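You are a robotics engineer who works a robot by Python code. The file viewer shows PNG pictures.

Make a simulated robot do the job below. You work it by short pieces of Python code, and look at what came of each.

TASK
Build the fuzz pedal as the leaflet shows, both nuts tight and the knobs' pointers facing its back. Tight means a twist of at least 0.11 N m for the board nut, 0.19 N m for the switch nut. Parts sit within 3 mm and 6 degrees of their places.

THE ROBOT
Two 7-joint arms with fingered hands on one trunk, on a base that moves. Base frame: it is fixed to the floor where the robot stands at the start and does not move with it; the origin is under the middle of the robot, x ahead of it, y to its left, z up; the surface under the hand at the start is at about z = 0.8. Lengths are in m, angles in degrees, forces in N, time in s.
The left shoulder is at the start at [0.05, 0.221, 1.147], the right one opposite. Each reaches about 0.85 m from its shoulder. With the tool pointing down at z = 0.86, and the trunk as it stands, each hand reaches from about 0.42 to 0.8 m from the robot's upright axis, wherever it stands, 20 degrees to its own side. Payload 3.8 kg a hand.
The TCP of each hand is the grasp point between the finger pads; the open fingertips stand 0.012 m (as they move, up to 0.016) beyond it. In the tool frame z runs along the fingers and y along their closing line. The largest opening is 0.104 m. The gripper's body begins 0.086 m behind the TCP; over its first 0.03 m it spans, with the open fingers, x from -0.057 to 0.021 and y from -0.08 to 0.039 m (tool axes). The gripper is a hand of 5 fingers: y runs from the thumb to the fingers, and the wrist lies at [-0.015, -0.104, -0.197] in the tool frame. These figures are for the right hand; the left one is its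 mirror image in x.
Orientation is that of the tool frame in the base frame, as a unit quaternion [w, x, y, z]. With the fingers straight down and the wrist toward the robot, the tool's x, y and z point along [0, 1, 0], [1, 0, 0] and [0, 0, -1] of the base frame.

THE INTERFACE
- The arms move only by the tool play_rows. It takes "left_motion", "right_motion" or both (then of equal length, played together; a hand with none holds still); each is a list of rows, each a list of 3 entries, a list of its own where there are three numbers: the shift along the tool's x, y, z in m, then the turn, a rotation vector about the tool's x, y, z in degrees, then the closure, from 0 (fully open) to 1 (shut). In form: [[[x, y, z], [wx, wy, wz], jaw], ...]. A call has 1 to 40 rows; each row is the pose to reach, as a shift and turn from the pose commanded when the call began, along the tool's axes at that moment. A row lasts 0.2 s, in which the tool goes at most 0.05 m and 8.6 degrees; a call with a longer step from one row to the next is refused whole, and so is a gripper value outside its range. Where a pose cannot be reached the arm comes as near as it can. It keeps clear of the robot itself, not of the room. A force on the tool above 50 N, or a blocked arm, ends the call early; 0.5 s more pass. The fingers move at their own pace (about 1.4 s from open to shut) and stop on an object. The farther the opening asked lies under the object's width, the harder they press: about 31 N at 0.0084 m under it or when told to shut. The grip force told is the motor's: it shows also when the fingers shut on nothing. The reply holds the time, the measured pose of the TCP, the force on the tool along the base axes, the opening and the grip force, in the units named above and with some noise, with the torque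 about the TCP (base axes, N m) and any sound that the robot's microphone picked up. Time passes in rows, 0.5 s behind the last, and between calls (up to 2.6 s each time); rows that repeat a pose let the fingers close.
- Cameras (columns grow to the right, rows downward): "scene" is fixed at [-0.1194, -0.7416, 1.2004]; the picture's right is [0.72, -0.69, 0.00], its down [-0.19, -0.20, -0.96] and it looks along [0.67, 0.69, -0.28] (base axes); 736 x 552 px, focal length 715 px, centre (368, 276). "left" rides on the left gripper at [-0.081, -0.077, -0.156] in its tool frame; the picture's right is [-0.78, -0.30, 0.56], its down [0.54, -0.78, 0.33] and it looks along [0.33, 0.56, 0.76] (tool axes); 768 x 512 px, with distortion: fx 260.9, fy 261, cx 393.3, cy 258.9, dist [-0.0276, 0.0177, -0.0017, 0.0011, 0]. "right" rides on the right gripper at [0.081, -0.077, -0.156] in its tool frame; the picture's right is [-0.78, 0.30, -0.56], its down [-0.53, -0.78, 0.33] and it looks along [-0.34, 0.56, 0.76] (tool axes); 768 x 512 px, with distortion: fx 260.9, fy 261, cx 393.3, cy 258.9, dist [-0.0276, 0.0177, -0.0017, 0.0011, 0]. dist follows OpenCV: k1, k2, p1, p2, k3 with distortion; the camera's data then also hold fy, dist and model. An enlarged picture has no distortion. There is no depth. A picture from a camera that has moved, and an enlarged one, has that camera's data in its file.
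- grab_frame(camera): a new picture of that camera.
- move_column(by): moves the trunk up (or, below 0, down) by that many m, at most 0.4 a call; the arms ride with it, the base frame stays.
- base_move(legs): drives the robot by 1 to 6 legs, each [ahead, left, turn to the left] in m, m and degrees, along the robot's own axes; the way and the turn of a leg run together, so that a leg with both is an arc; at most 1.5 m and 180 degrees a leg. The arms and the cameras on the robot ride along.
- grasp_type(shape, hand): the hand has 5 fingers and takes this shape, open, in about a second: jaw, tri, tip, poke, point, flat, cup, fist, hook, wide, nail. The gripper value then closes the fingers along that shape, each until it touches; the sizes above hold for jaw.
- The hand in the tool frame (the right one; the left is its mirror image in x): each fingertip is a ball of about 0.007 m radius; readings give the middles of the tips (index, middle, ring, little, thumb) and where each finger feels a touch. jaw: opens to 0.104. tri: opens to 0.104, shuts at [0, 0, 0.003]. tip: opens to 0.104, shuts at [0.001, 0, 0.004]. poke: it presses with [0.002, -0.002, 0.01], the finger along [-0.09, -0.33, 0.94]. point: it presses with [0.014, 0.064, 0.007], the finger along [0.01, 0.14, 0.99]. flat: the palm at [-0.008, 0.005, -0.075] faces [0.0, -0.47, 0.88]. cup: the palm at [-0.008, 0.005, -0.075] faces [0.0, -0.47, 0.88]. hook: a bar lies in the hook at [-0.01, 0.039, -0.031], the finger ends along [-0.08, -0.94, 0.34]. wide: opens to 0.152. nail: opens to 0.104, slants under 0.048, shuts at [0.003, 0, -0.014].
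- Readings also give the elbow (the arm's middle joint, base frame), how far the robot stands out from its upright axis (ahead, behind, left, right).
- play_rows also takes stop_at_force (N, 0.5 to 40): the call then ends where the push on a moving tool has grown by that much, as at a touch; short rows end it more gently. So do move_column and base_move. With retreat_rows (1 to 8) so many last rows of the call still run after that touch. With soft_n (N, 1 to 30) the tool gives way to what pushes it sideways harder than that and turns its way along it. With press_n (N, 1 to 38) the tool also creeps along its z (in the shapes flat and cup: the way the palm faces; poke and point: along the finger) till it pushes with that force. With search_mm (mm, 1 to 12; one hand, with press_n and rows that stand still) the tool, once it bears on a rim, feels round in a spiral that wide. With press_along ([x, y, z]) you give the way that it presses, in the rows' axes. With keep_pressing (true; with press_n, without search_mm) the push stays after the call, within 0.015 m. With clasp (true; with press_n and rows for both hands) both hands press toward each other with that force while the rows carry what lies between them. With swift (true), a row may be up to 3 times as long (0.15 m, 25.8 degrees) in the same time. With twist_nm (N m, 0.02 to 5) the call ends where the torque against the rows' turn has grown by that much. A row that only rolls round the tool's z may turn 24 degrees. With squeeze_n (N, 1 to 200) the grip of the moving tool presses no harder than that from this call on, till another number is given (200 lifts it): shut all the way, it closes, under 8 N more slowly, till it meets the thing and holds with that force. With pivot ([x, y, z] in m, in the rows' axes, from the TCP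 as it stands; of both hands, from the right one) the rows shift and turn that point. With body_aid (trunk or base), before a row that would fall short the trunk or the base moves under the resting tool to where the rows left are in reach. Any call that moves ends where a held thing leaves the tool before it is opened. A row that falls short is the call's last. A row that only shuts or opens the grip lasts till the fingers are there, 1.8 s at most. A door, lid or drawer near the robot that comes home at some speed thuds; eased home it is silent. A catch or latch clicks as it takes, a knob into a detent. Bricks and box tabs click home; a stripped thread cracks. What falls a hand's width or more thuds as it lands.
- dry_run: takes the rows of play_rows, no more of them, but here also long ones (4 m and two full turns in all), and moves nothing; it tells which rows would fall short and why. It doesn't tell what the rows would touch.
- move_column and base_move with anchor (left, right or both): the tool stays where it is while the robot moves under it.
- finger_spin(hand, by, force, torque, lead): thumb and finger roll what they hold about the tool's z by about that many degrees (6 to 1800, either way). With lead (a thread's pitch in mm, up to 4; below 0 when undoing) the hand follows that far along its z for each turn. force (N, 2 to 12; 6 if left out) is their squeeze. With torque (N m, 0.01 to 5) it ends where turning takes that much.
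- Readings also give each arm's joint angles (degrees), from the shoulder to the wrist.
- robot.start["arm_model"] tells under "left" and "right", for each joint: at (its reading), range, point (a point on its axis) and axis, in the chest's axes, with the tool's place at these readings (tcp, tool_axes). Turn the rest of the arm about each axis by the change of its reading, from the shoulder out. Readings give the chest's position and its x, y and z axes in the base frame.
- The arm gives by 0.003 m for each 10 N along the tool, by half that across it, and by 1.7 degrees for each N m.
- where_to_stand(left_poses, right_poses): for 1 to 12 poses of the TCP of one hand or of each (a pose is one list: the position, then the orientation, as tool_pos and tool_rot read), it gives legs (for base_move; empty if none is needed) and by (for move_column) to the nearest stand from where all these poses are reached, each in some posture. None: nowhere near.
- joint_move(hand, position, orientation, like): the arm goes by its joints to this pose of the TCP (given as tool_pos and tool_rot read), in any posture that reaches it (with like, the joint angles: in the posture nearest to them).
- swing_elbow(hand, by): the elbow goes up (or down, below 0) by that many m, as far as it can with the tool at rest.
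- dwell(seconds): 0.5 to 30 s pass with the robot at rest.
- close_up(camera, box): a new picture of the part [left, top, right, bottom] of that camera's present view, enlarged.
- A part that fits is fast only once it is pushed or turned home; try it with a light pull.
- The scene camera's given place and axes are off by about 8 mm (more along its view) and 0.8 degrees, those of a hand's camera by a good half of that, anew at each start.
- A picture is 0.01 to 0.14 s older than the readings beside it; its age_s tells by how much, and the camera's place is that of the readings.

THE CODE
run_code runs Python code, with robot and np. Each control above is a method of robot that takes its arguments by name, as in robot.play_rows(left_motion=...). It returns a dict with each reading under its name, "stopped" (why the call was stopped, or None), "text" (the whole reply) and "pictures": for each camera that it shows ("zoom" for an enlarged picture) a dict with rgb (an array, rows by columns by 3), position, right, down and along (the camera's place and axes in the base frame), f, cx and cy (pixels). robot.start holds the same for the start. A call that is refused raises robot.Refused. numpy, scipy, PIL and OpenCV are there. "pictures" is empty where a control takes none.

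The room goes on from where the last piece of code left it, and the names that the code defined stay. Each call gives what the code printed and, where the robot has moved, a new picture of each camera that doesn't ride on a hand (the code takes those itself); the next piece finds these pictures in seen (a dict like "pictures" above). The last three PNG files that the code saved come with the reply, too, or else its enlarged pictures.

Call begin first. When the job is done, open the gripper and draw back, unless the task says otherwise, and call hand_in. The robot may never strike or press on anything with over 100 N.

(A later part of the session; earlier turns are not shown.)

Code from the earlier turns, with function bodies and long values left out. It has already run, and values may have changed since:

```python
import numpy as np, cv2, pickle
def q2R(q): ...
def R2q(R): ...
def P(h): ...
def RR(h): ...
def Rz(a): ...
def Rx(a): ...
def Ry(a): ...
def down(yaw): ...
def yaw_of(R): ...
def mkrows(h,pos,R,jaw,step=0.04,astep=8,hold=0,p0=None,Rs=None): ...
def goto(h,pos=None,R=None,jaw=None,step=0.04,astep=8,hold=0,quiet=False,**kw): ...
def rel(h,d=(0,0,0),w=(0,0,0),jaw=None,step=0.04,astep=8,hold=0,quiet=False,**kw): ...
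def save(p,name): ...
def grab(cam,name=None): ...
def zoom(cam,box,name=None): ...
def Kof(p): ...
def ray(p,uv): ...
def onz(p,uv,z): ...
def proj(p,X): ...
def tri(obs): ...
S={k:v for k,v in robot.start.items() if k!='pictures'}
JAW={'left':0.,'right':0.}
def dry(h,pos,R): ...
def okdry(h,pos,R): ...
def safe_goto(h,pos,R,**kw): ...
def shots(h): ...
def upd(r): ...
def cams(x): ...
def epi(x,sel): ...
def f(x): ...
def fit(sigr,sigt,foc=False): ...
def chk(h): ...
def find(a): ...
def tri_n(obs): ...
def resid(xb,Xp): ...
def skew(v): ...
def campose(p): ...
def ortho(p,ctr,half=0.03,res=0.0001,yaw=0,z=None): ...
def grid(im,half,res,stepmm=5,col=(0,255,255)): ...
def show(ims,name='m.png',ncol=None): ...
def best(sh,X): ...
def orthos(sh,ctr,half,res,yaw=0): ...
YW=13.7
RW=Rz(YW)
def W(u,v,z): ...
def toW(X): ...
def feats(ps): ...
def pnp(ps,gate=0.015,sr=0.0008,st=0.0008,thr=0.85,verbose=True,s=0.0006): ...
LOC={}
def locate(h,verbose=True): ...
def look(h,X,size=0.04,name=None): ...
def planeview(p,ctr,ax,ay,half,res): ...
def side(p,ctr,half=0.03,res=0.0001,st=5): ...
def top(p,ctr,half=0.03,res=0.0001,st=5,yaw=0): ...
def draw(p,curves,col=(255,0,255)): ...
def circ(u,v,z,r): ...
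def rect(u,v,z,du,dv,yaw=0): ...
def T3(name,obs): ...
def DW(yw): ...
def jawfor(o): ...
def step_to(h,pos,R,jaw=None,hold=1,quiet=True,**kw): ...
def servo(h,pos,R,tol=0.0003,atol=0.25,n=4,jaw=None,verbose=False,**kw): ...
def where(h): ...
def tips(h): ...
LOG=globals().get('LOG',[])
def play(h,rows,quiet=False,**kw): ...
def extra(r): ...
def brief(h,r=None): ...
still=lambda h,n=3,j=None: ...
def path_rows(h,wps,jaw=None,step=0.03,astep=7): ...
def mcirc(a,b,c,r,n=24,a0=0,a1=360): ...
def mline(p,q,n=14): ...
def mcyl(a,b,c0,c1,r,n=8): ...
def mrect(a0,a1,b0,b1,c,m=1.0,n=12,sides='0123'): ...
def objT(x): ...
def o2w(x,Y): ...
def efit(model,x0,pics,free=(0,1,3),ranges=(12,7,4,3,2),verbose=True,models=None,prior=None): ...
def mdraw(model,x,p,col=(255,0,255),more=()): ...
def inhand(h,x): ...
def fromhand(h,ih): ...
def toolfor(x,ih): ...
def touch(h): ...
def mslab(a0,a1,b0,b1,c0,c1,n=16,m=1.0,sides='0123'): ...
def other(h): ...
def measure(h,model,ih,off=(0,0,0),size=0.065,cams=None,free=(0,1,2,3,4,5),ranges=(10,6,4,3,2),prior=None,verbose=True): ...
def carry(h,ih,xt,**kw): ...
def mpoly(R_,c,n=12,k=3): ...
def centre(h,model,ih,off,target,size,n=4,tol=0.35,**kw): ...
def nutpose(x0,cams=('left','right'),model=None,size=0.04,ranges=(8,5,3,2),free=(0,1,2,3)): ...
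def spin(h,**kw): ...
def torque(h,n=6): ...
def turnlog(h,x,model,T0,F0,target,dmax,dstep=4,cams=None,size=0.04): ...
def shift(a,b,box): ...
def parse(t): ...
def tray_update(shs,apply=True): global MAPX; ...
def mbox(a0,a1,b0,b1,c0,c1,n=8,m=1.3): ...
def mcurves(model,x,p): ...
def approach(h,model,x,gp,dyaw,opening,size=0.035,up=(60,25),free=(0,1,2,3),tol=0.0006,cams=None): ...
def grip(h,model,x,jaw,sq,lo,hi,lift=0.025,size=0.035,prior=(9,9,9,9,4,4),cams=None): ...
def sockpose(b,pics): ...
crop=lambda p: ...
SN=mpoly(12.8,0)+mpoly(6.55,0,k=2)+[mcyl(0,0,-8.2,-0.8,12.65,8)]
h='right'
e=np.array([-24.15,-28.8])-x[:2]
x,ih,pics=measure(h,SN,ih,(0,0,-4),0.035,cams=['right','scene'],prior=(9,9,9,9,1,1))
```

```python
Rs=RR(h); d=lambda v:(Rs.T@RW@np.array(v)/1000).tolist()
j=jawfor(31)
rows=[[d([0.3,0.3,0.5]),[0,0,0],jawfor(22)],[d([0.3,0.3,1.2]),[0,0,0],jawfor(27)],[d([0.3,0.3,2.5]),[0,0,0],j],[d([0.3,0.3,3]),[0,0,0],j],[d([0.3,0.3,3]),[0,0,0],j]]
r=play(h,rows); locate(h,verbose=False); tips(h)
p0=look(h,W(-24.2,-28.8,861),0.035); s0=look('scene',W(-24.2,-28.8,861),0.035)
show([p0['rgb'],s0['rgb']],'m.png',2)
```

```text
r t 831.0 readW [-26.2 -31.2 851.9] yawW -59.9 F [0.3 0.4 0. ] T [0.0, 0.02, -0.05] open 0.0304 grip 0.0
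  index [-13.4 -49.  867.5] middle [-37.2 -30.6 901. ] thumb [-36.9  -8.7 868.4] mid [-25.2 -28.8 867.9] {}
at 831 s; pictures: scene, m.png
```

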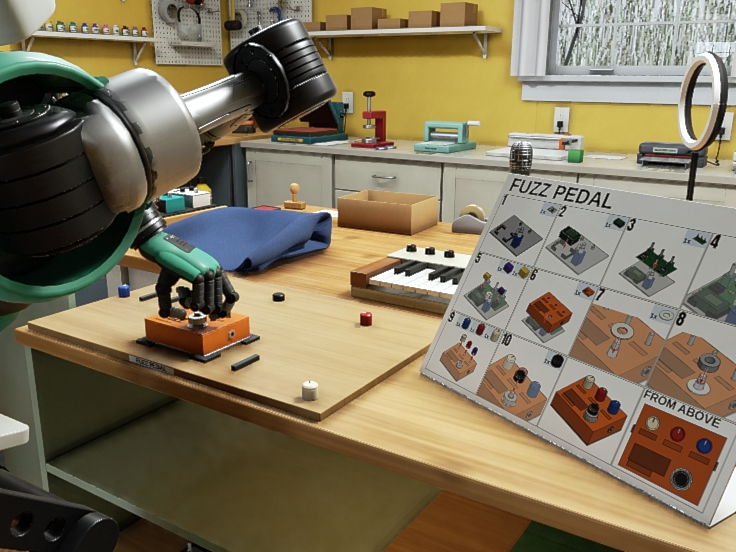

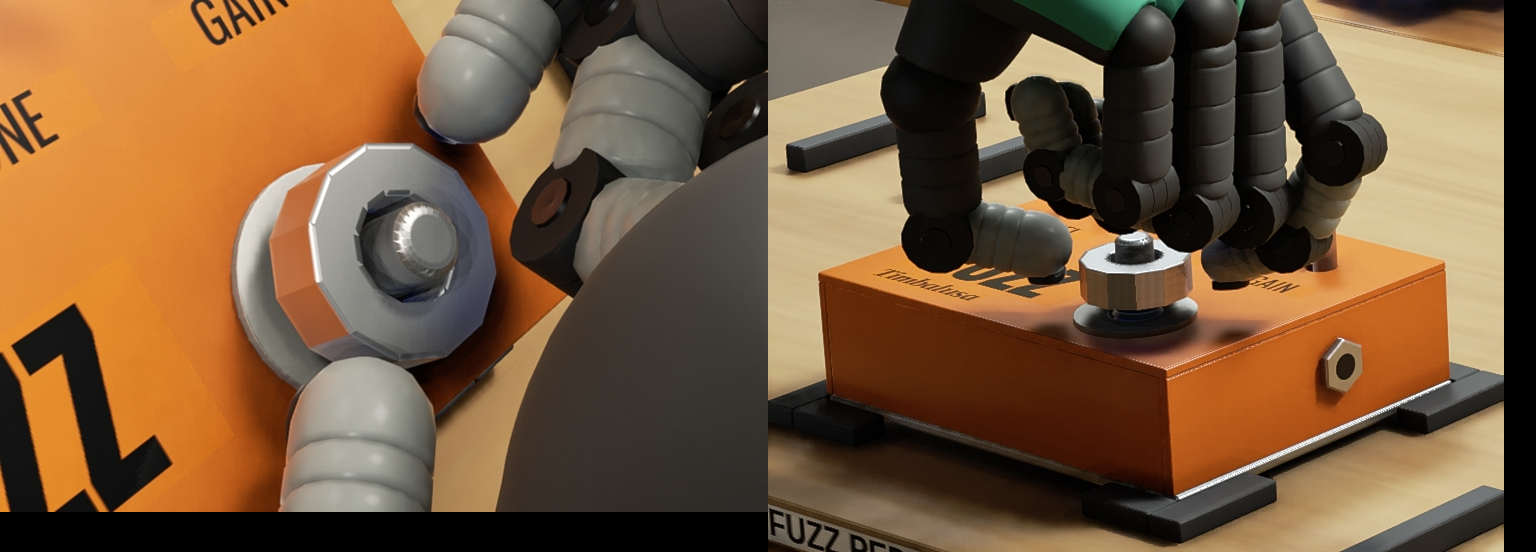

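```python
rel(h,[0,0,0.05],step=0.006,hold=1,stop_at_force=4)
upd(robot.grasp_type(shape='tip',hand=h)); JAW[h]=0
rel(h,jaw=jawfor(34),hold=4)
locate(h,verbose=False); where(h); tips(h); print(S[h+'_fingertips'])
xn,pics=nutpose([-24.3,-28.8,865.0,0,0,0],cams=('right','scene'),model=SN,size=0.04,free=(0,1,2,3,4,5))
s0=look('scene',W(-24.2,-28.8,885),0.05)
show([mdraw(SN,xn,pics[0]),mdraw(SN,xn,pics[1]),s0['rgb']],'m.png',2)
for l in LOG:
    if l[1]=='spin': print(l[2], [t for t in l[3].split('\n') if not t.startswith(('t:','left_','right_','trunk','robot x','stands','chest'))])
```

```text
r t 833.4 readW [-26.  -31.  903.3] yawW -59.9 F [ 0.8  0.6 -0.4] T [0.01, 0.0, -0.02] open 0.0301 grip 0.0
r t 836.9 readW [-25.9 -31.1 903.1] yawW -59.9 F [ 0.  -0.1  0. ] T [0.0, -0.02, -0.02] open 0.0361 grip 0.1
r W [-27.3  -30.23 903.71] yawW -59.89 tilt [-0.01  0.04] read [-25.9 -31.1 903.1] F [ 0.  -0.1  0. ] open 0.0361 grip 0.1
  index [-14.8 -50.5 899.1] middle [-37.4 -31.2 950.8] thumb [-39.   -9.1 900.9] mid [-26.9 -29.8 900. ] {}
[[0.0006, 0.0238, 0.0046], [-0.0092, -0.0043, -0.0471], [-0.0248, -0.0071, -0.0552], [-0.0363, -0.008, -0.0618], [0.0005, -0.0241, 0.0028]]
  fit [-24.53 -28.84 865.16   0.87  -0.06  -0.11] n 128 inl 0.71 med 0.57
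{'by': 180, 'force': 6, 'torque': 0.12, 'lead': 1.0} ['fingers rolled: 179.0', 'strokes: 6']
{'by': 360, 'force': 6, 'torque': 0.14, 'lead': 1.5} ['fingers rolled: 359.0', 'strokes: 11']
{'by': 540, 'force': 6, 'torque': 0.14, 'lead': 1.1} ['fingers rolled: 460.0', 'strokes: 14', 'stopped: the twist at the wrist rose to the torque asked for']
at 837 s; pictures: scene, m.png
```

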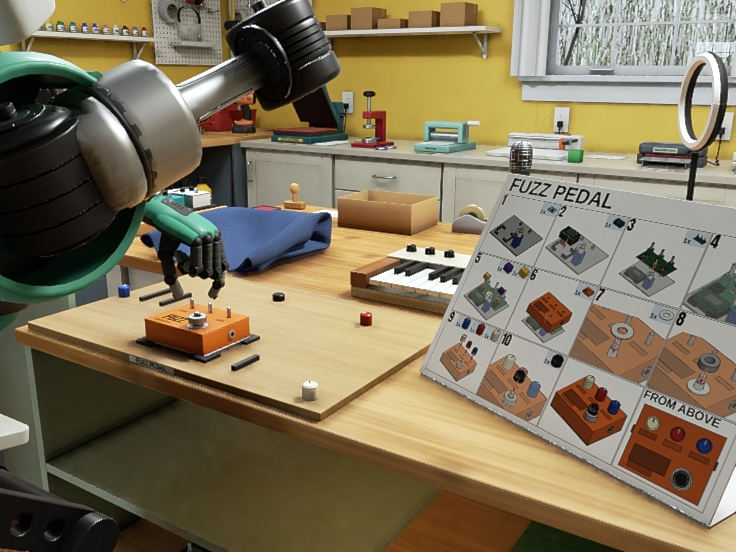

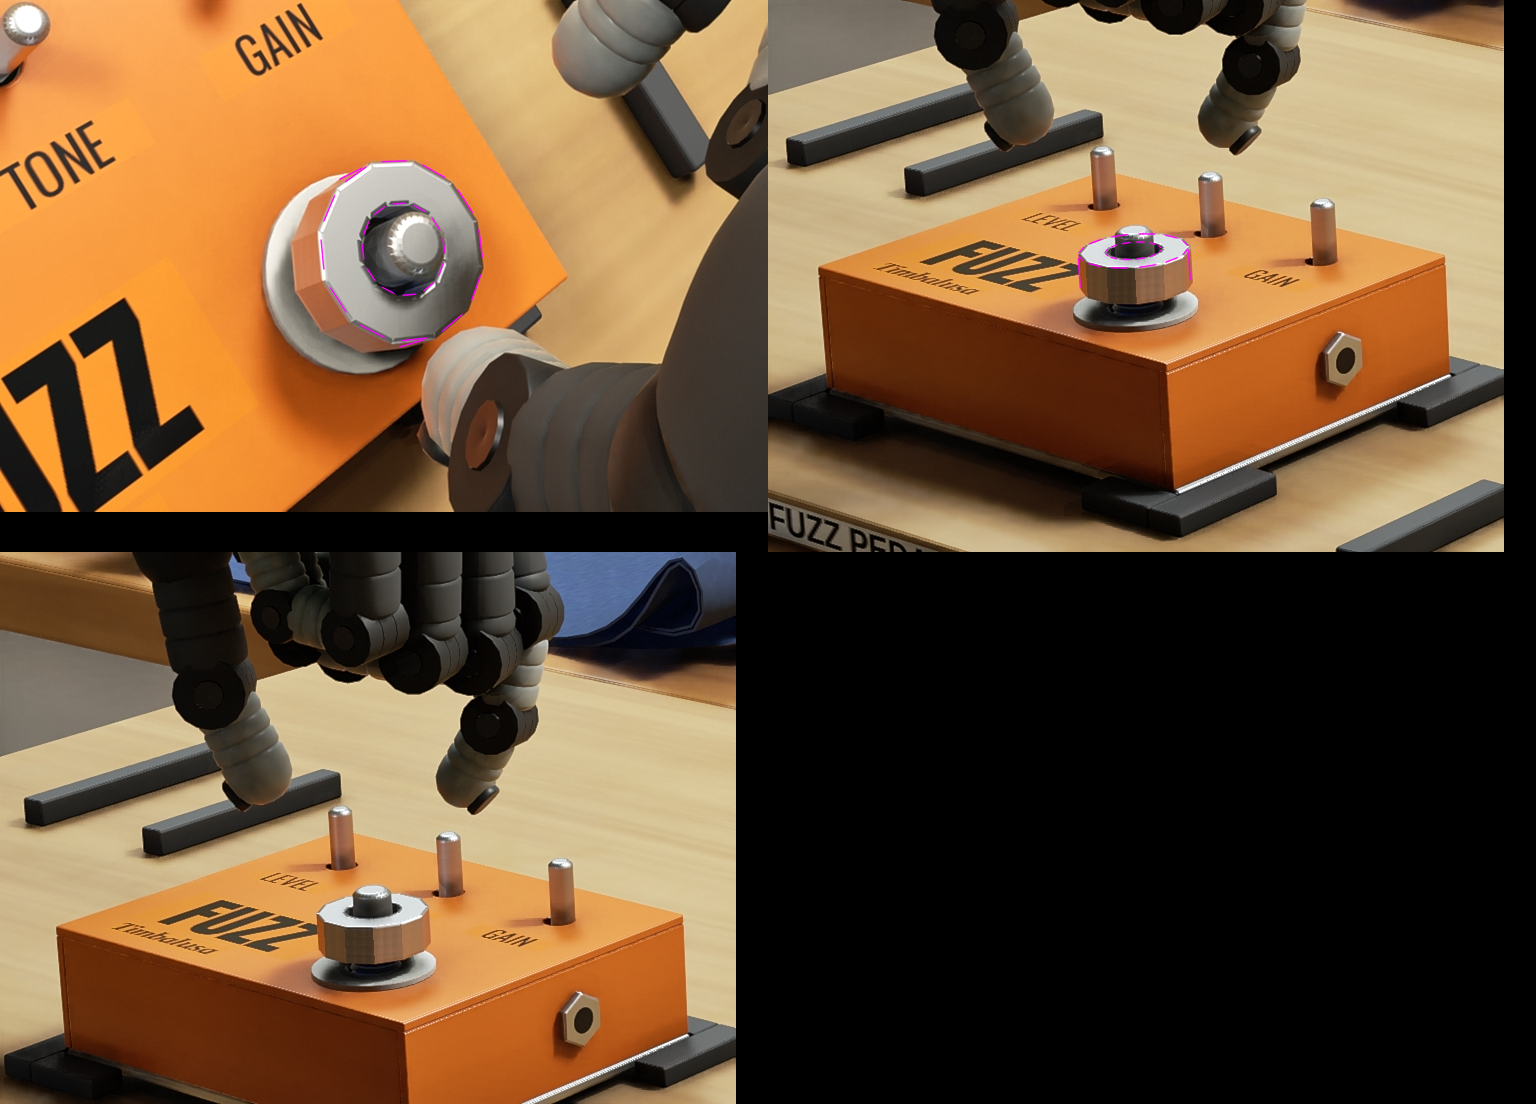

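```python
AX=np.array([-24.35,-28.8])
def tcp_for(yw,z,off=0.55):
    R=DW(yw); return W(AX[0],AX[1],z)-R[:,0]*off/1000
step_to(h,tcp_for(-60,880),DW(-60),step=0.008,hold=2); locate(h,verbose=False); where(h)
r=step_to(h,tcp_for(-60,865.2),DW(-60),step=0.004,hold=2,stop_at_force=3)
servo(h,tcp_for(-60,865.0),DW(-60),tol=0.0005,atol=0.5,n=3,stop_at_force=3); tips(h)
T0,F0=torque(h,6); print(T0,F0)
s0=look('scene',W(-24.2,-28.8,865),0.035)
r=spin(h,by=360,force=5,torque=0.12,lead=1.4)
locate(h,verbose=False); where(h); tips(h)
xn0=xn.copy(); xs=xn.copy(); xs[2]-=1.5
p0=look(h,W(-24.2,-28.8,861),0.035); s1=look('scene',W(-24.2,-28.8,865),0.035)
show([s0['rgb'],s1['rgb'],p0['rgb']],'m.png',2)
```

```text
r W [-23.92 -29.01 880.2 ] yawW -59.94 tilt [-0.01  0.01] read [-23.7 -29.1 878.4] F [ 0.   0.2 -0.7] open 0.0361 grip 0.1
r W [-25.76 -28.91 864.46] yawW -59.87 tilt [ 0.17 -0.21] read [-24.1 -30.2 862.5] F [ 0.1 -0.8  0.1] open 0.0361 grip 0.1
  index [-13.3 -49.2 860. ] middle [-36.  -29.6 911.5] thumb [-37.4  -7.8 861.6] mid [-25.3 -28.5 860.8] {}
[ 0.0024  0.0028 -0.0133] [-0.2004 -0.0129  0.0267]
r t 867.5 readW [-24.5 -29.4 863. ] yawW -59.9 F [-0.4  0.3 -0. ] T [-0.02, 0.03, 0.0] open 0.0279 grip 0.1
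   > fingers rolled: 362.0
   > strokes: 10
r W [-25.1  -29.29 863.68] yawW -59.86 tilt [ 0.18 -0.17] read [-24.5 -29.4 863. ] F [-0.4  0.3 -0. ] open 0.0279 grip 0.1
  index [ -7.6 -42.5 859.6] middle [-35.3 -31.  913.8] thumb [-42.8 -15.6 860.1] mid [-25.2 -29.1 859.8] {'right_touch': [None, None, None, None, [-0.0062, -0.0254, 0.0126]]}
at 868 s; pictures: scene, m.png
```

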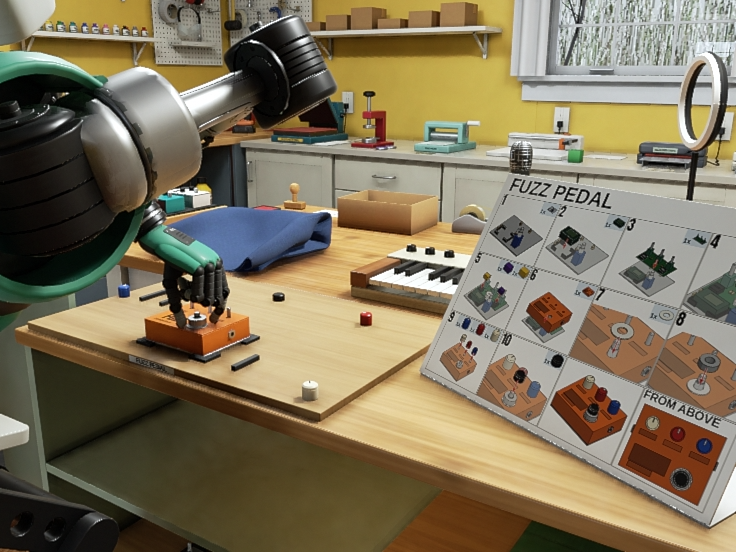

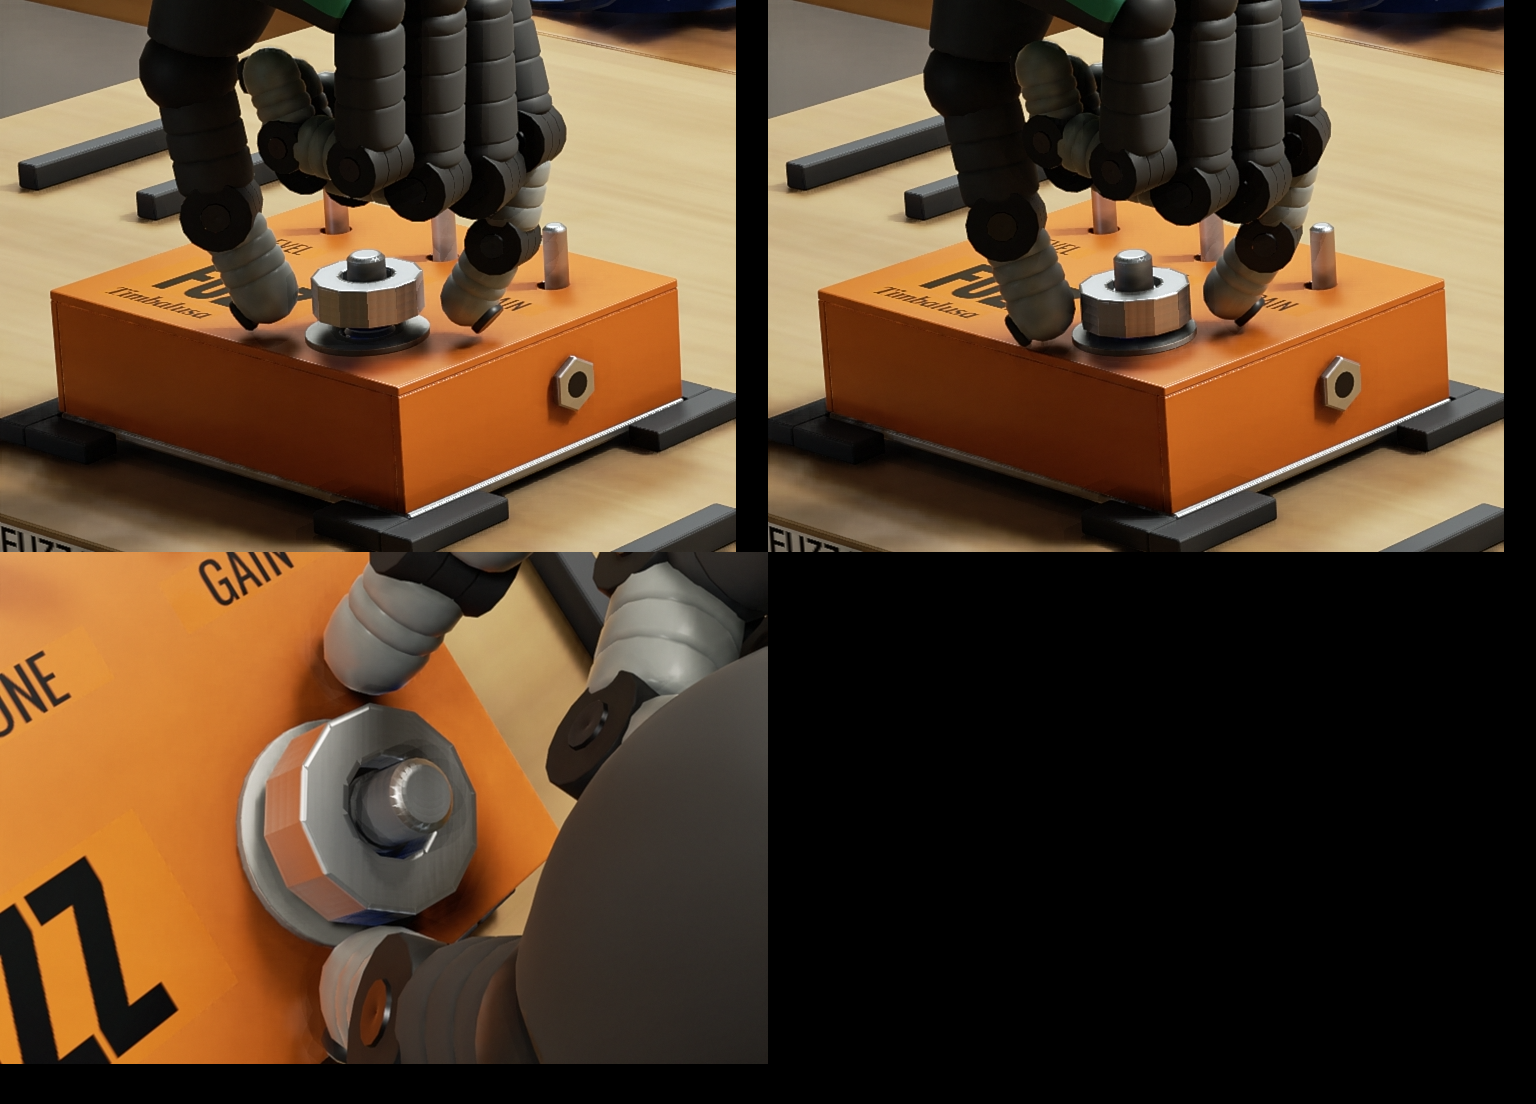

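```python
def snpose(z0,yaw0=None,size=0.03):
    locate('right',verbose=False)
    pics=[look('right',W(AX[0],AX[1],z0-3),size),look('scene',W(AX[0],AX[1],z0-3),size)]
    # find the yaw by scoring
    im=cv2.GaussianBlur(np.asarray(pics[0]['rgb']).astype(np.float32),(0,0),1.0)
    g=np.sqrt((cv2.Sobel(im,-1,1,0)**2+cv2.Sobel(im,-1,0,1)**2).sum(2)); best=[]
    xr=efit([mcirc(0,0,0,12.6,48),mcirc(0,0,0,6.4,24),mcyl(0,0,-8,-1,12.65)],[AX[0],AX[1],z0,0,0,0],pics,free=(0,1,2),ranges=(10,6,4),prior=(0.3,0.3,3,1,1,1),verbose=False)
    res=[]
    for a in (-10,0,10):
        x0=xr.copy(); x0[3]=a; x=efit(SN,x0,pics,free=(0,1,2,3),ranges=(5,3,2),verbose=False)
        pts=np.vstack([proj(pics[0],o2w(x,np.linspace(d[0],d[-1],12))) for k,d in SN[:12]])-0.5
        res.append((np.sqrt(cv2.remap(g,pts[:,:1].astype(np.float32),pts[:,1:].astype(np.float32),cv2.INTER_LINEAR)).mean(),x))
    x=max(res,key=lambda t:t[0])[1]; print('  nut',x[:4].round(2),[(round(float(s),1),round(float(q[3]),1)) for s,q in res]); return x,pics
xn,pics=snpose(862.8)
show([mdraw(SN,xn,pics[0]),mdraw(SN,xn,pics[1]),side(pics[1],W(*AX,857),0.02,0.00008,st=2)],'m.png',2)
```

```text
nut [-24.71 -28.56 862.73  -9.36] [(13.1, -9.4), (12.7, -9.4), (12.7, 19.8)]
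at 868 s; pictures: m.png
```

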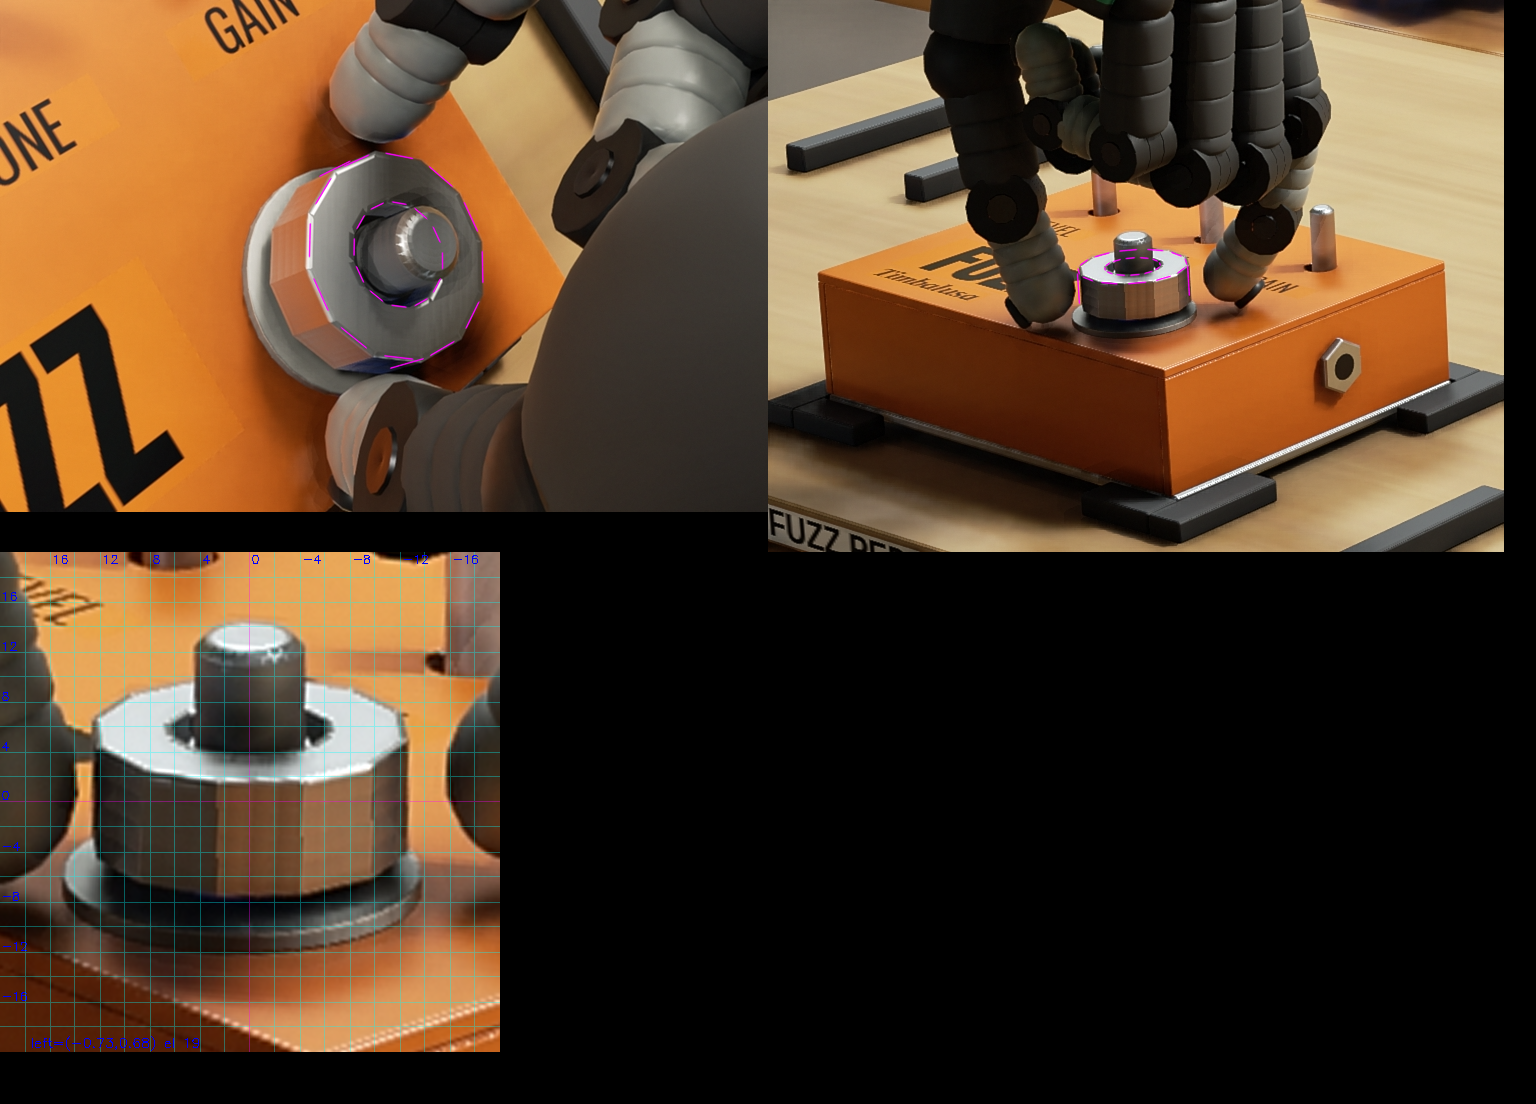

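```python
r=spin(h,by=240,force=5,torque=0.10)
xn,pics=snpose(861.2); where(h); tips(h)
show([mdraw(SN,xn,pics[0]),mdraw(SN,xn,pics[1]),side(pics[1],W(*AX,857),0.02,0.00008,st=2)],'m.png',2)
```

```text
r t 883.9 readW [-24.4 -29.5 862.9] yawW -59.9 F [-0.9  1.   0.4] T [0.0, 0.01, 0.01] open 0.0279 grip 0.1
   > fingers rolled: 237.0
   > strokes: 7
  nut [-24.54 -28.66 861.19   1.63] [(12.4, -2.9), (13.2, 1.6), (13.1, 3.0)]
r W [-25.12 -29.28 863.6 ] yawW -59.87 tilt [ 0.18 -0.18] read [-24.4 -29.5 862.9] F [-0.9  1.   0.4] open 0.0279 grip 0.1
  index [ -8.5 -43.8 860.3] middle [-34.2 -29.6 911.9] thumb [-41.4 -13.1 859.6] mid [-24.9 -28.4 860. ] {'right_touch': [None, None, None, None, [-0.0038, -0.0262, 0.0128]]}
at 884 s; pictures: scene, m.png
```

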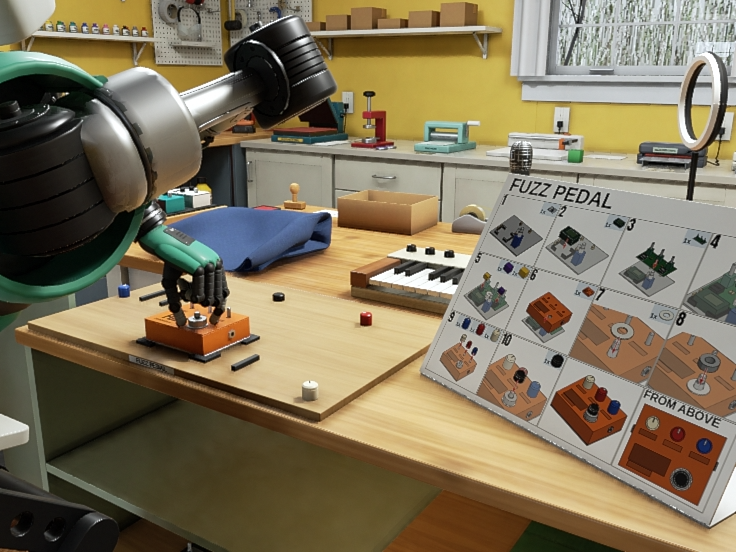

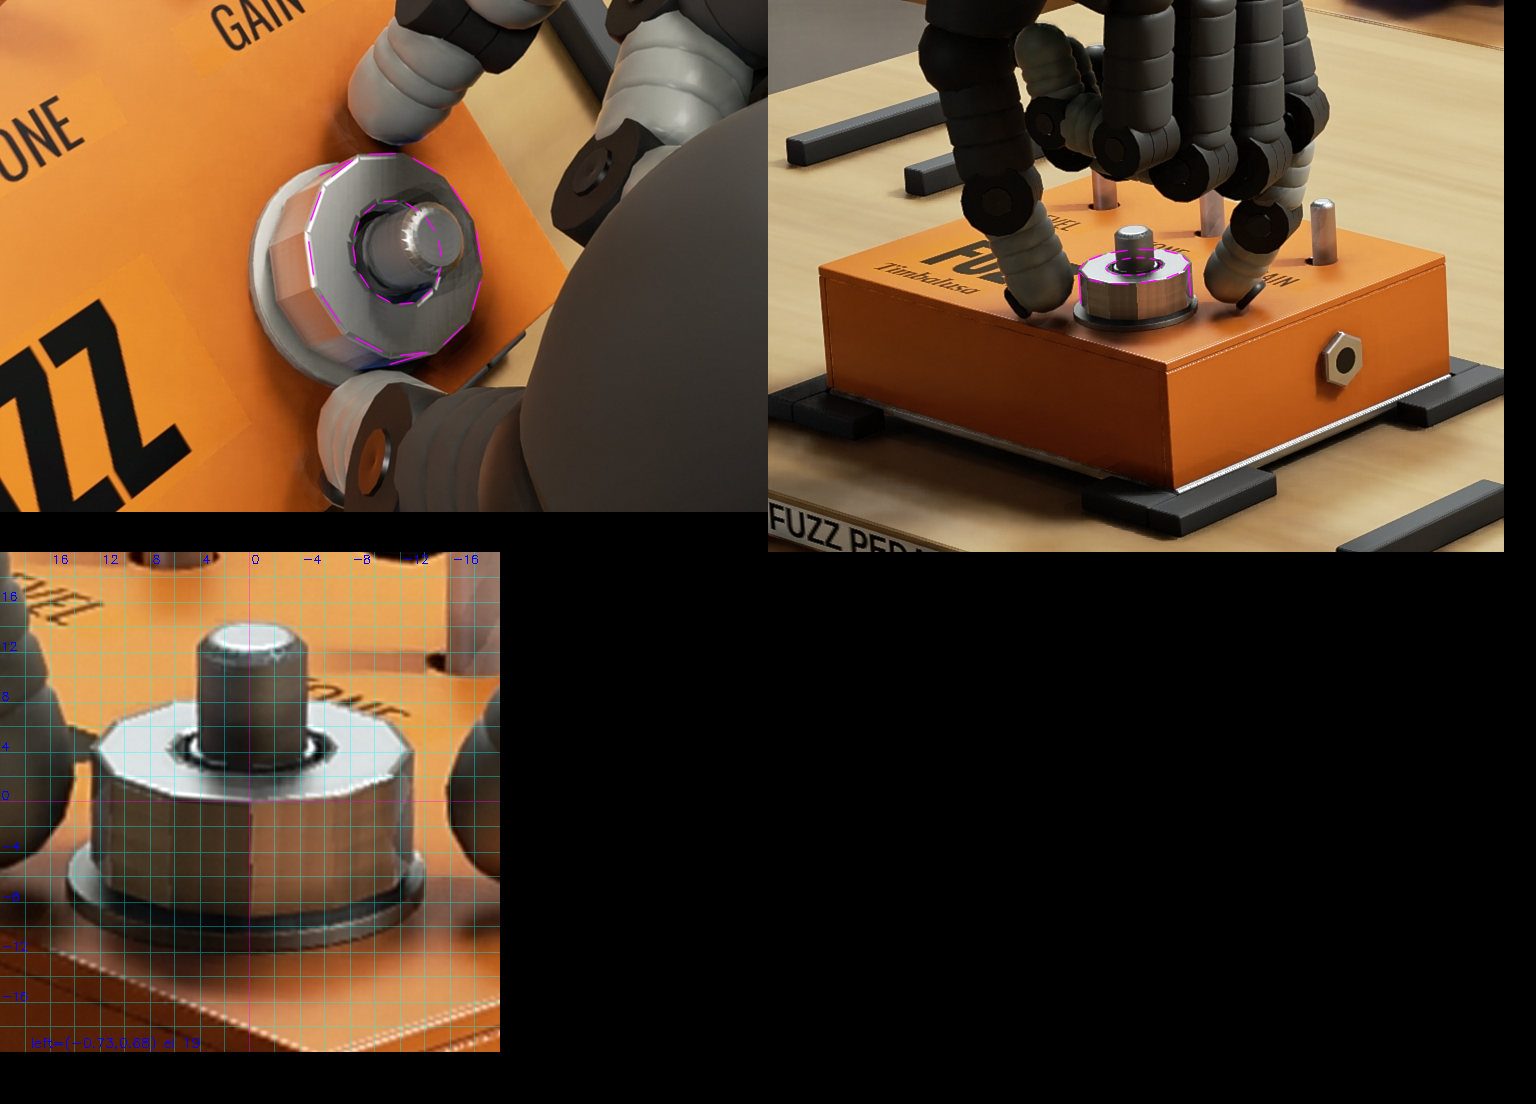

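```python
r=spin(h,by=120,force=6,torque=0.10)
xn,pics=snpose(860.7); where(h); tips(h)
show([mdraw(SN,xn,pics[0]),mdraw(SN,xn,pics[1]),side(pics[1],W(*AX,857),0.02,0.00008,st=2)],'m.png',2)
```

```text
r t 895.0 readW [-24.4 -29.3 863. ] yawW -59.9 F [-1.   1.1  0.2] T [0.02, 0.05, -0.02] open 0.0259 grip 0.0
   > fingers rolled: 117.0
   > strokes: 4
  nut [-24.46 -28.65 860.41  -4.1 ] [(12.5, -4.1), (12.5, -3.6), (11.0, 4.3)]
r W [-25.17 -29.15 863.62] yawW -59.86 tilt [ 0.16 -0.17] read [-24.4 -29.3 863. ] F [-1.   1.1  0.2] open 0.0259 grip 0.0
  index [-10.2 -43.5 859.8] middle [-33.2 -30.8 913.3] thumb [-40.8 -13.5 860.8] mid [-25.5 -28.5 860.3] {'right_touch': [None, None, None, None, [-0.0042, -0.0245, 0.0127]]}
at 895 s; pictures: scene, m.png
```

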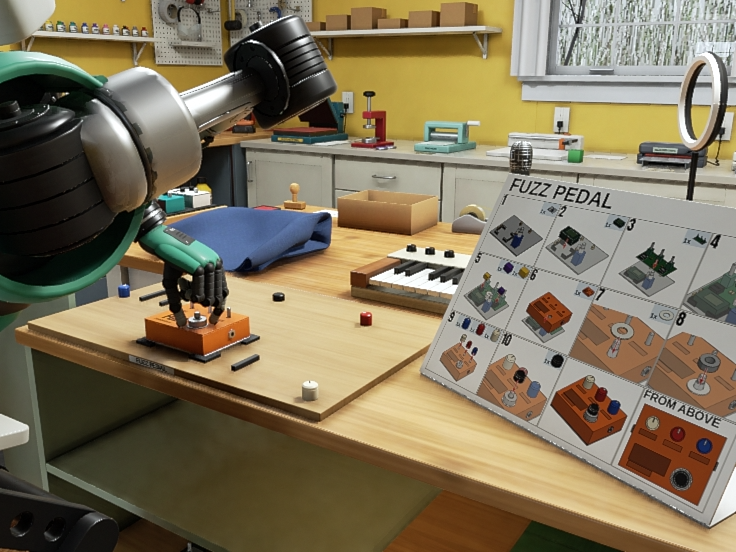

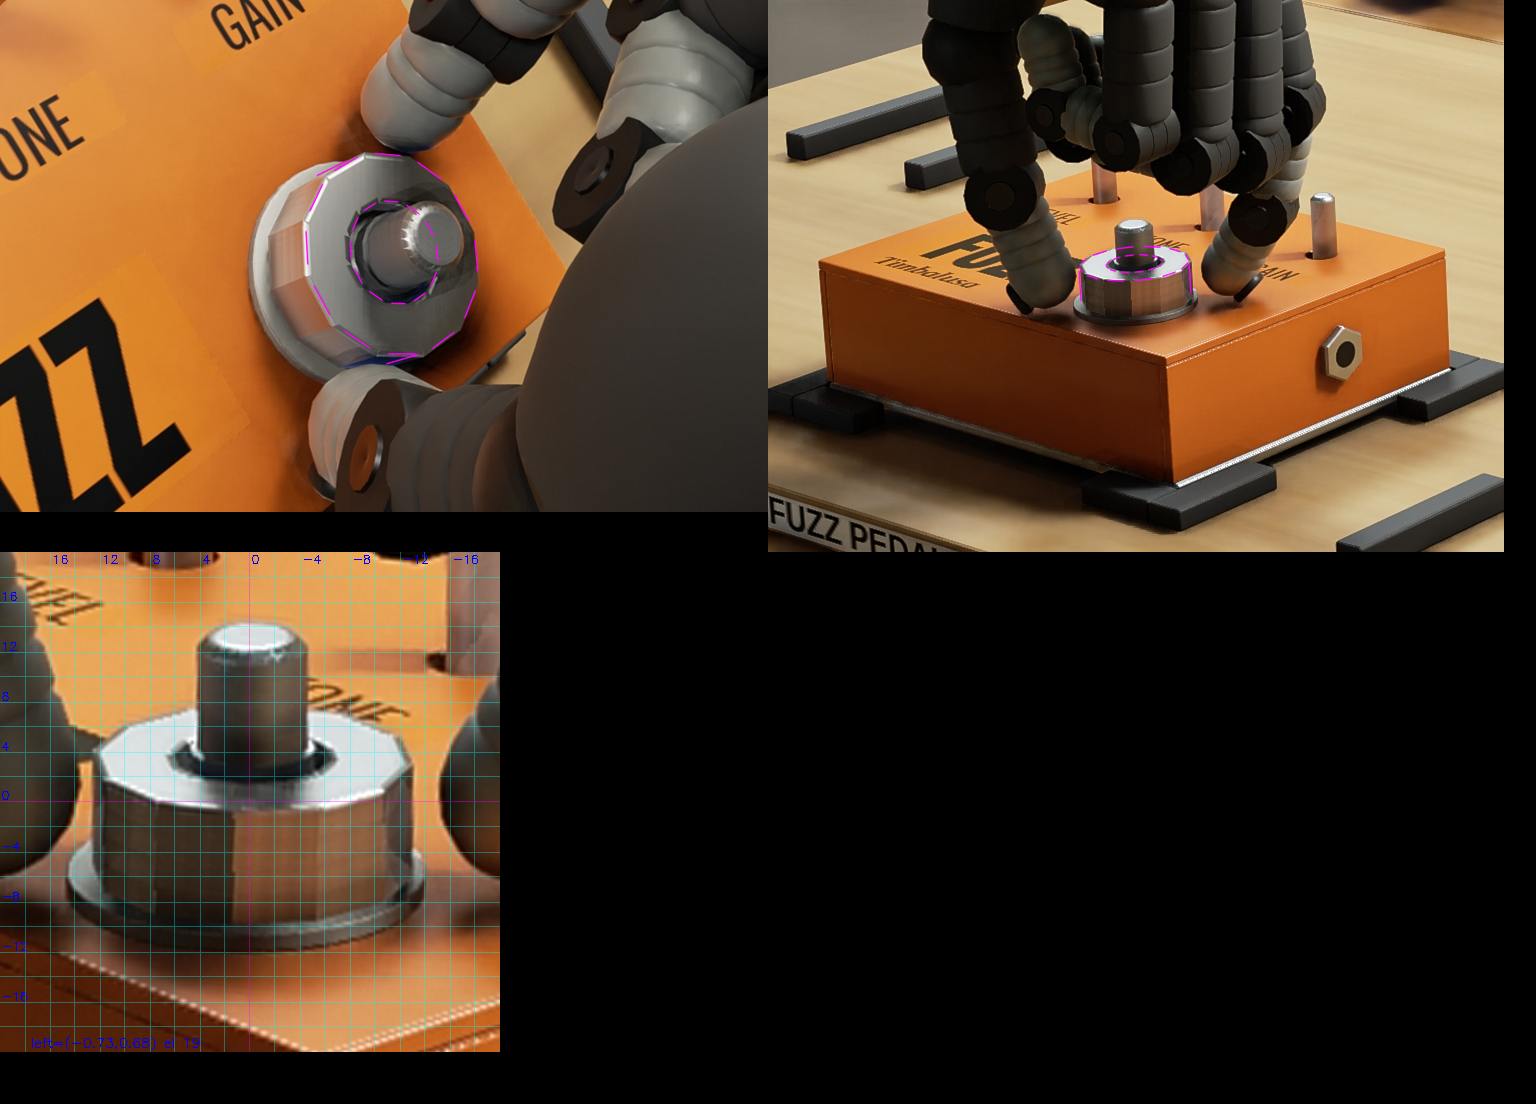

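```python
rel(h,[0,0,0.002],jaw=jawfor(33),step=0.001,hold=3)
locate(h,verbose=False)
AX=np.array([-24.45,-28.7])
yw=-34.1
r=step_to(h,tcp_for(yw,866),DW(yw),astep=4,hold=2,stop_at_force=3)
servo(h,tcp_for(yw,863.9),DW(yw),tol=0.0004,atol=0.6,n=4,stop_at_force=3); tips(h)
T0,F0=torque(h,10); print(T0,F0)
r=rel(h,jaw=jawfor(13),hold=4,squeeze_n=20)
xn,pics=snpose(860.4); where(h); tips(h); print(torque(h,6))
show([mdraw(SN,xn,pics[0]),mdraw(SN,xn,pics[1])],'m.png',2)
```

```text
r t 896.7 readW [-25.1 -29.6 864.5] yawW -59.9 F [ 0.3 -0.5  0.1] T [0.0, -0.01, 0.02] open 0.0302 grip 0.0
r W [-24.13 -29.88 864.41] yawW -33.69 tilt [0.36 0.18] read [-24.  -31.2 864.4] F [-0.5  0.6  0.2] open 0.0307 grip 0.1
  index [ -4.1 -43.5 860.9] middle [-32.3 -35.  911.1] thumb [-45.  -16.2 860.7] mid [-24.5 -29.8 860.8] {}
[ 0.0029  0.0034 -0.006 ] [ 0.0792 -0.0677 -0.005 ]
r t 908.6 readW [-24.2 -31.  864. ] yawW -33.7 F [-0.3  0.2  0. ] T [0.01, -0.02, 0.01] open 0.0189 grip 19.7
  nut [-24.1  -28.88 860.44  -3.66] [(11.3, -3.3), (11.3, -3.7), (10.8, 15.0)]
r W [-24.4  -29.76 864.03] yawW -33.73 tilt [0.36 0.2 ] read [-24.2 -31.  864. ] F [-0.3  0.2  0. ] open 0.0189 grip 19.7
  index [-10.5 -37.6 859.9] middle [-31.7 -35.8 922.3] thumb [-39.4 -20.1 861. ] mid [-25.  -28.8 860.4] {'right_touch': [[0.0013, 0.0123, 0.0041], None, None, None, [0.0006, -0.0132, 0.0029]]}
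(array([-0.0036, -0.0077, -0.02  ]), array([-0.9357,  0.4614,  0.    ]))
at 912 s; pictures: scene, m.png
```

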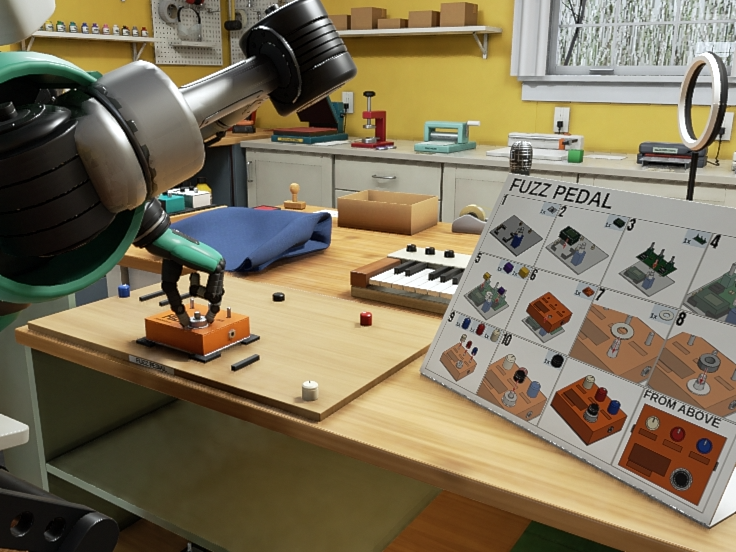

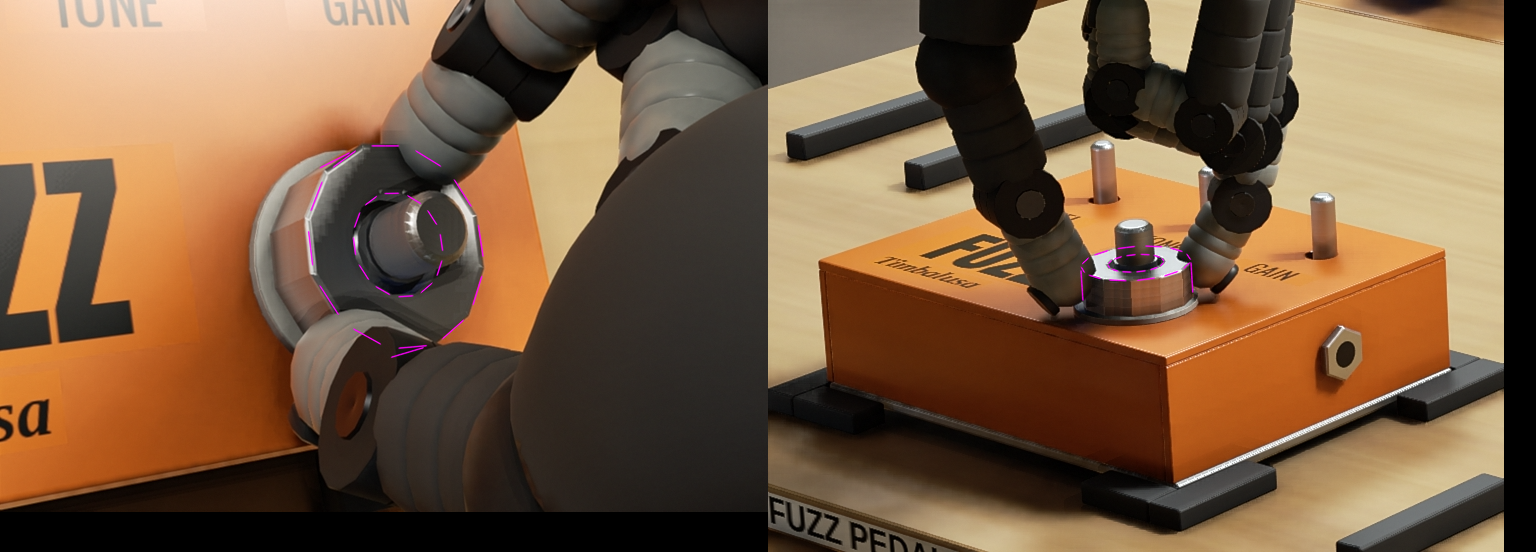

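```python
def tstep(da,d=(0,0,0),lim=0.2):
    r=rel(h,RW@np.array(d)/1000,[0,0,-da],astep=2,hold=1,twist_nm=lim,quiet=True)
    T,F=torque(h,6); locate(h,verbose=False); L=LOC[h]
    print('yaw %.1f'%(yaw_of(L['R'])-YW),'TCP',toW(L['p']).round(2),'Tz %.3f'%(T[2]-T0[2]),'F',F.round(1),'open',S[h+'_opening'],'grip',S[h+'_gripper_force'],r['stopped'],S.get(h+'_touch'))
    return T[2]-T0[2],F
Tz,F=tstep(10)
if abs(Tz)<0.2 and np.linalg.norm(F[:2])<3: Tz,F=tstep(10,d=(*(np.clip(F[:2]*0.2,-0.5,0.5)),0))
xn,pics=snpose(860.4)
show([mdraw(SN,xn,pics[0]),mdraw(SN,xn,pics[1])],'m.png',2)
```

```text
yaw -43.9 TCP [-25.25 -30.   863.95] Tz 0.016 F [-1.5 -1.7 -0. ] open 0.0187 grip 20.4 None [[0.001, 0.0117, 0.0037], None, None, None, [0.0039, -0.0125, 0.0029]]
yaw -53.8 TCP [-24.77 -29.64 864.21] Tz -0.004 F [-0.1  1.2 -0.1] open 0.0184 grip 19.6 None [[0.0009, 0.0119, 0.0035], None, None, None, [-0.0001, -0.0133, 0.0036]]
  nut [-23.94 -29.05 860.47   5.58] [(10.9, -11.8), (12.3, 4.9), (12.4, 5.6)]
at 920 s; pictures: scene, m.png
```

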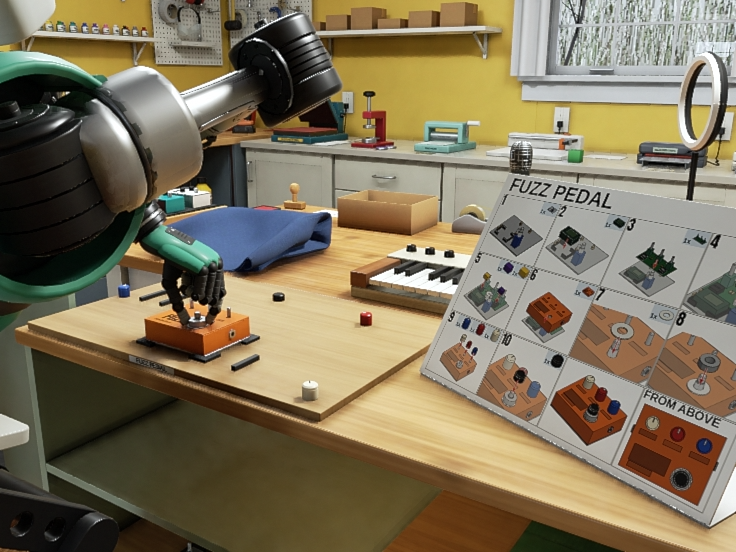

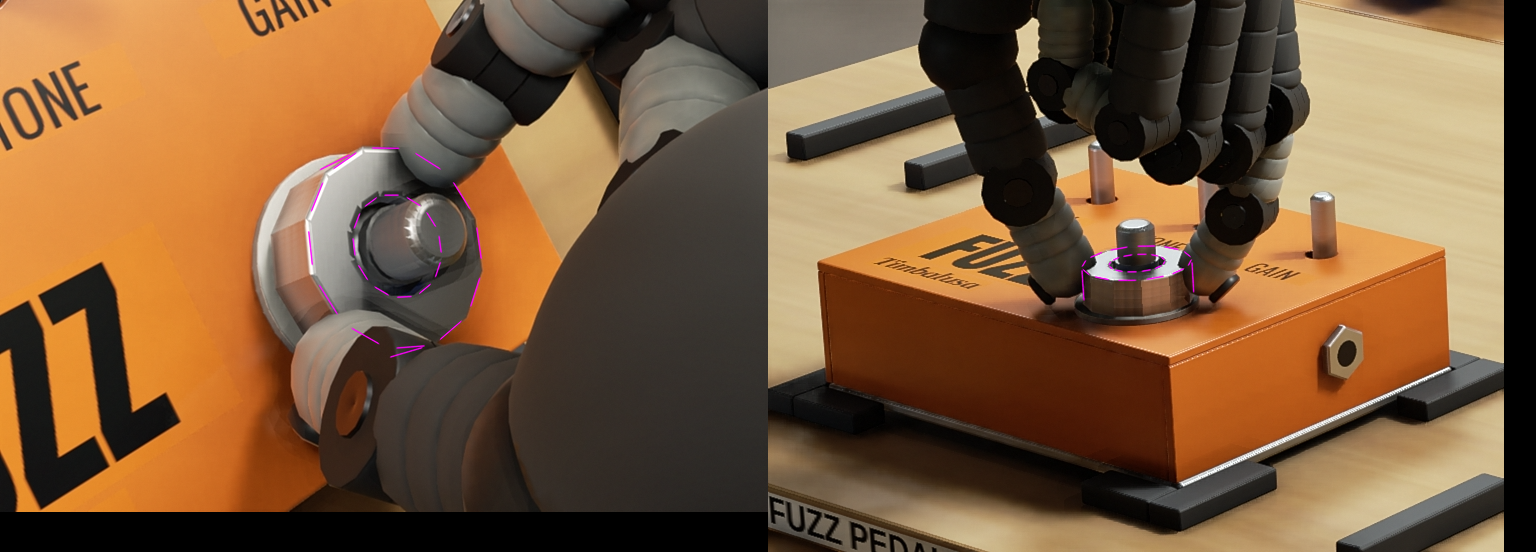

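```python
print(robot.dry_run(right_motion=mkrows(h,P(h),DW(-140),JAW[h]))['text'].split('\n')[0])
for i in range(5):
    if abs(Tz)>0.12 or np.linalg.norm(F[:2])>3.5 or S[h+'_gripper_force']<12: break
    Tz,F=tstep(10,d=(*(np.clip(F[:2]*0.12,-0.4,0.4)),-0.08))
xn,pics=snpose(860.3)
show([mdraw(SN,xn,pics[0]),mdraw(SN,xn,pics[1])],'m.png',2)
```

```text
every row is in reach
yaw -64.0 TCP [-24.61 -30.2  863.85] Tz 0.029 F [-0.8  0.4 -0. ] open 0.0184 grip 20.1 None [[0.0005, 0.0122, 0.0041], None, None, None, [0.0011, -0.0129, 0.0033]]
yaw -73.7 TCP [-24.98 -30.17 863.88] Tz 0.039 F [-0.3  0.9  0.1] open 0.0183 grip 20.2 None [[0.0007, 0.0117, 0.0037], None, None, None, [0.0012, -0.0124, 0.0026]]
yaw -83.6 TCP [-24.5  -29.64 863.35] Tz 0.046 F [-0.9  1.1 -0.1] open 0.0183 grip 20.3 None [[0.001, 0.0116, 0.0039], None, None, None, [0.0019, -0.0134, 0.0031]]
yaw -93.8 TCP [-24.86 -27.8  864.6 ] Tz 0.063 F [-1.7  0.3  0. ] open 0.0186 grip 20.3 None [[0.0003, 0.0117, 0.0031], None, None, None, [0.0003, -0.0131, 0.0031]]
yaw -103.8 TCP [-25.06 -29.28 862.79] Tz 0.086 F [-0.7  1.   0. ] open 0.0187 grip 19.7 None [[0.0008, 0.0118, 0.0039], None, None, None, [0.0019, -0.0141, 0.0035]]
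  nut [-23.44 -28.77 860.18  20.83] [(11.2, -8.7), (10.9, -10.2), (11.5, 20.8)]
at 943 s; pictures: scene, m.png
```

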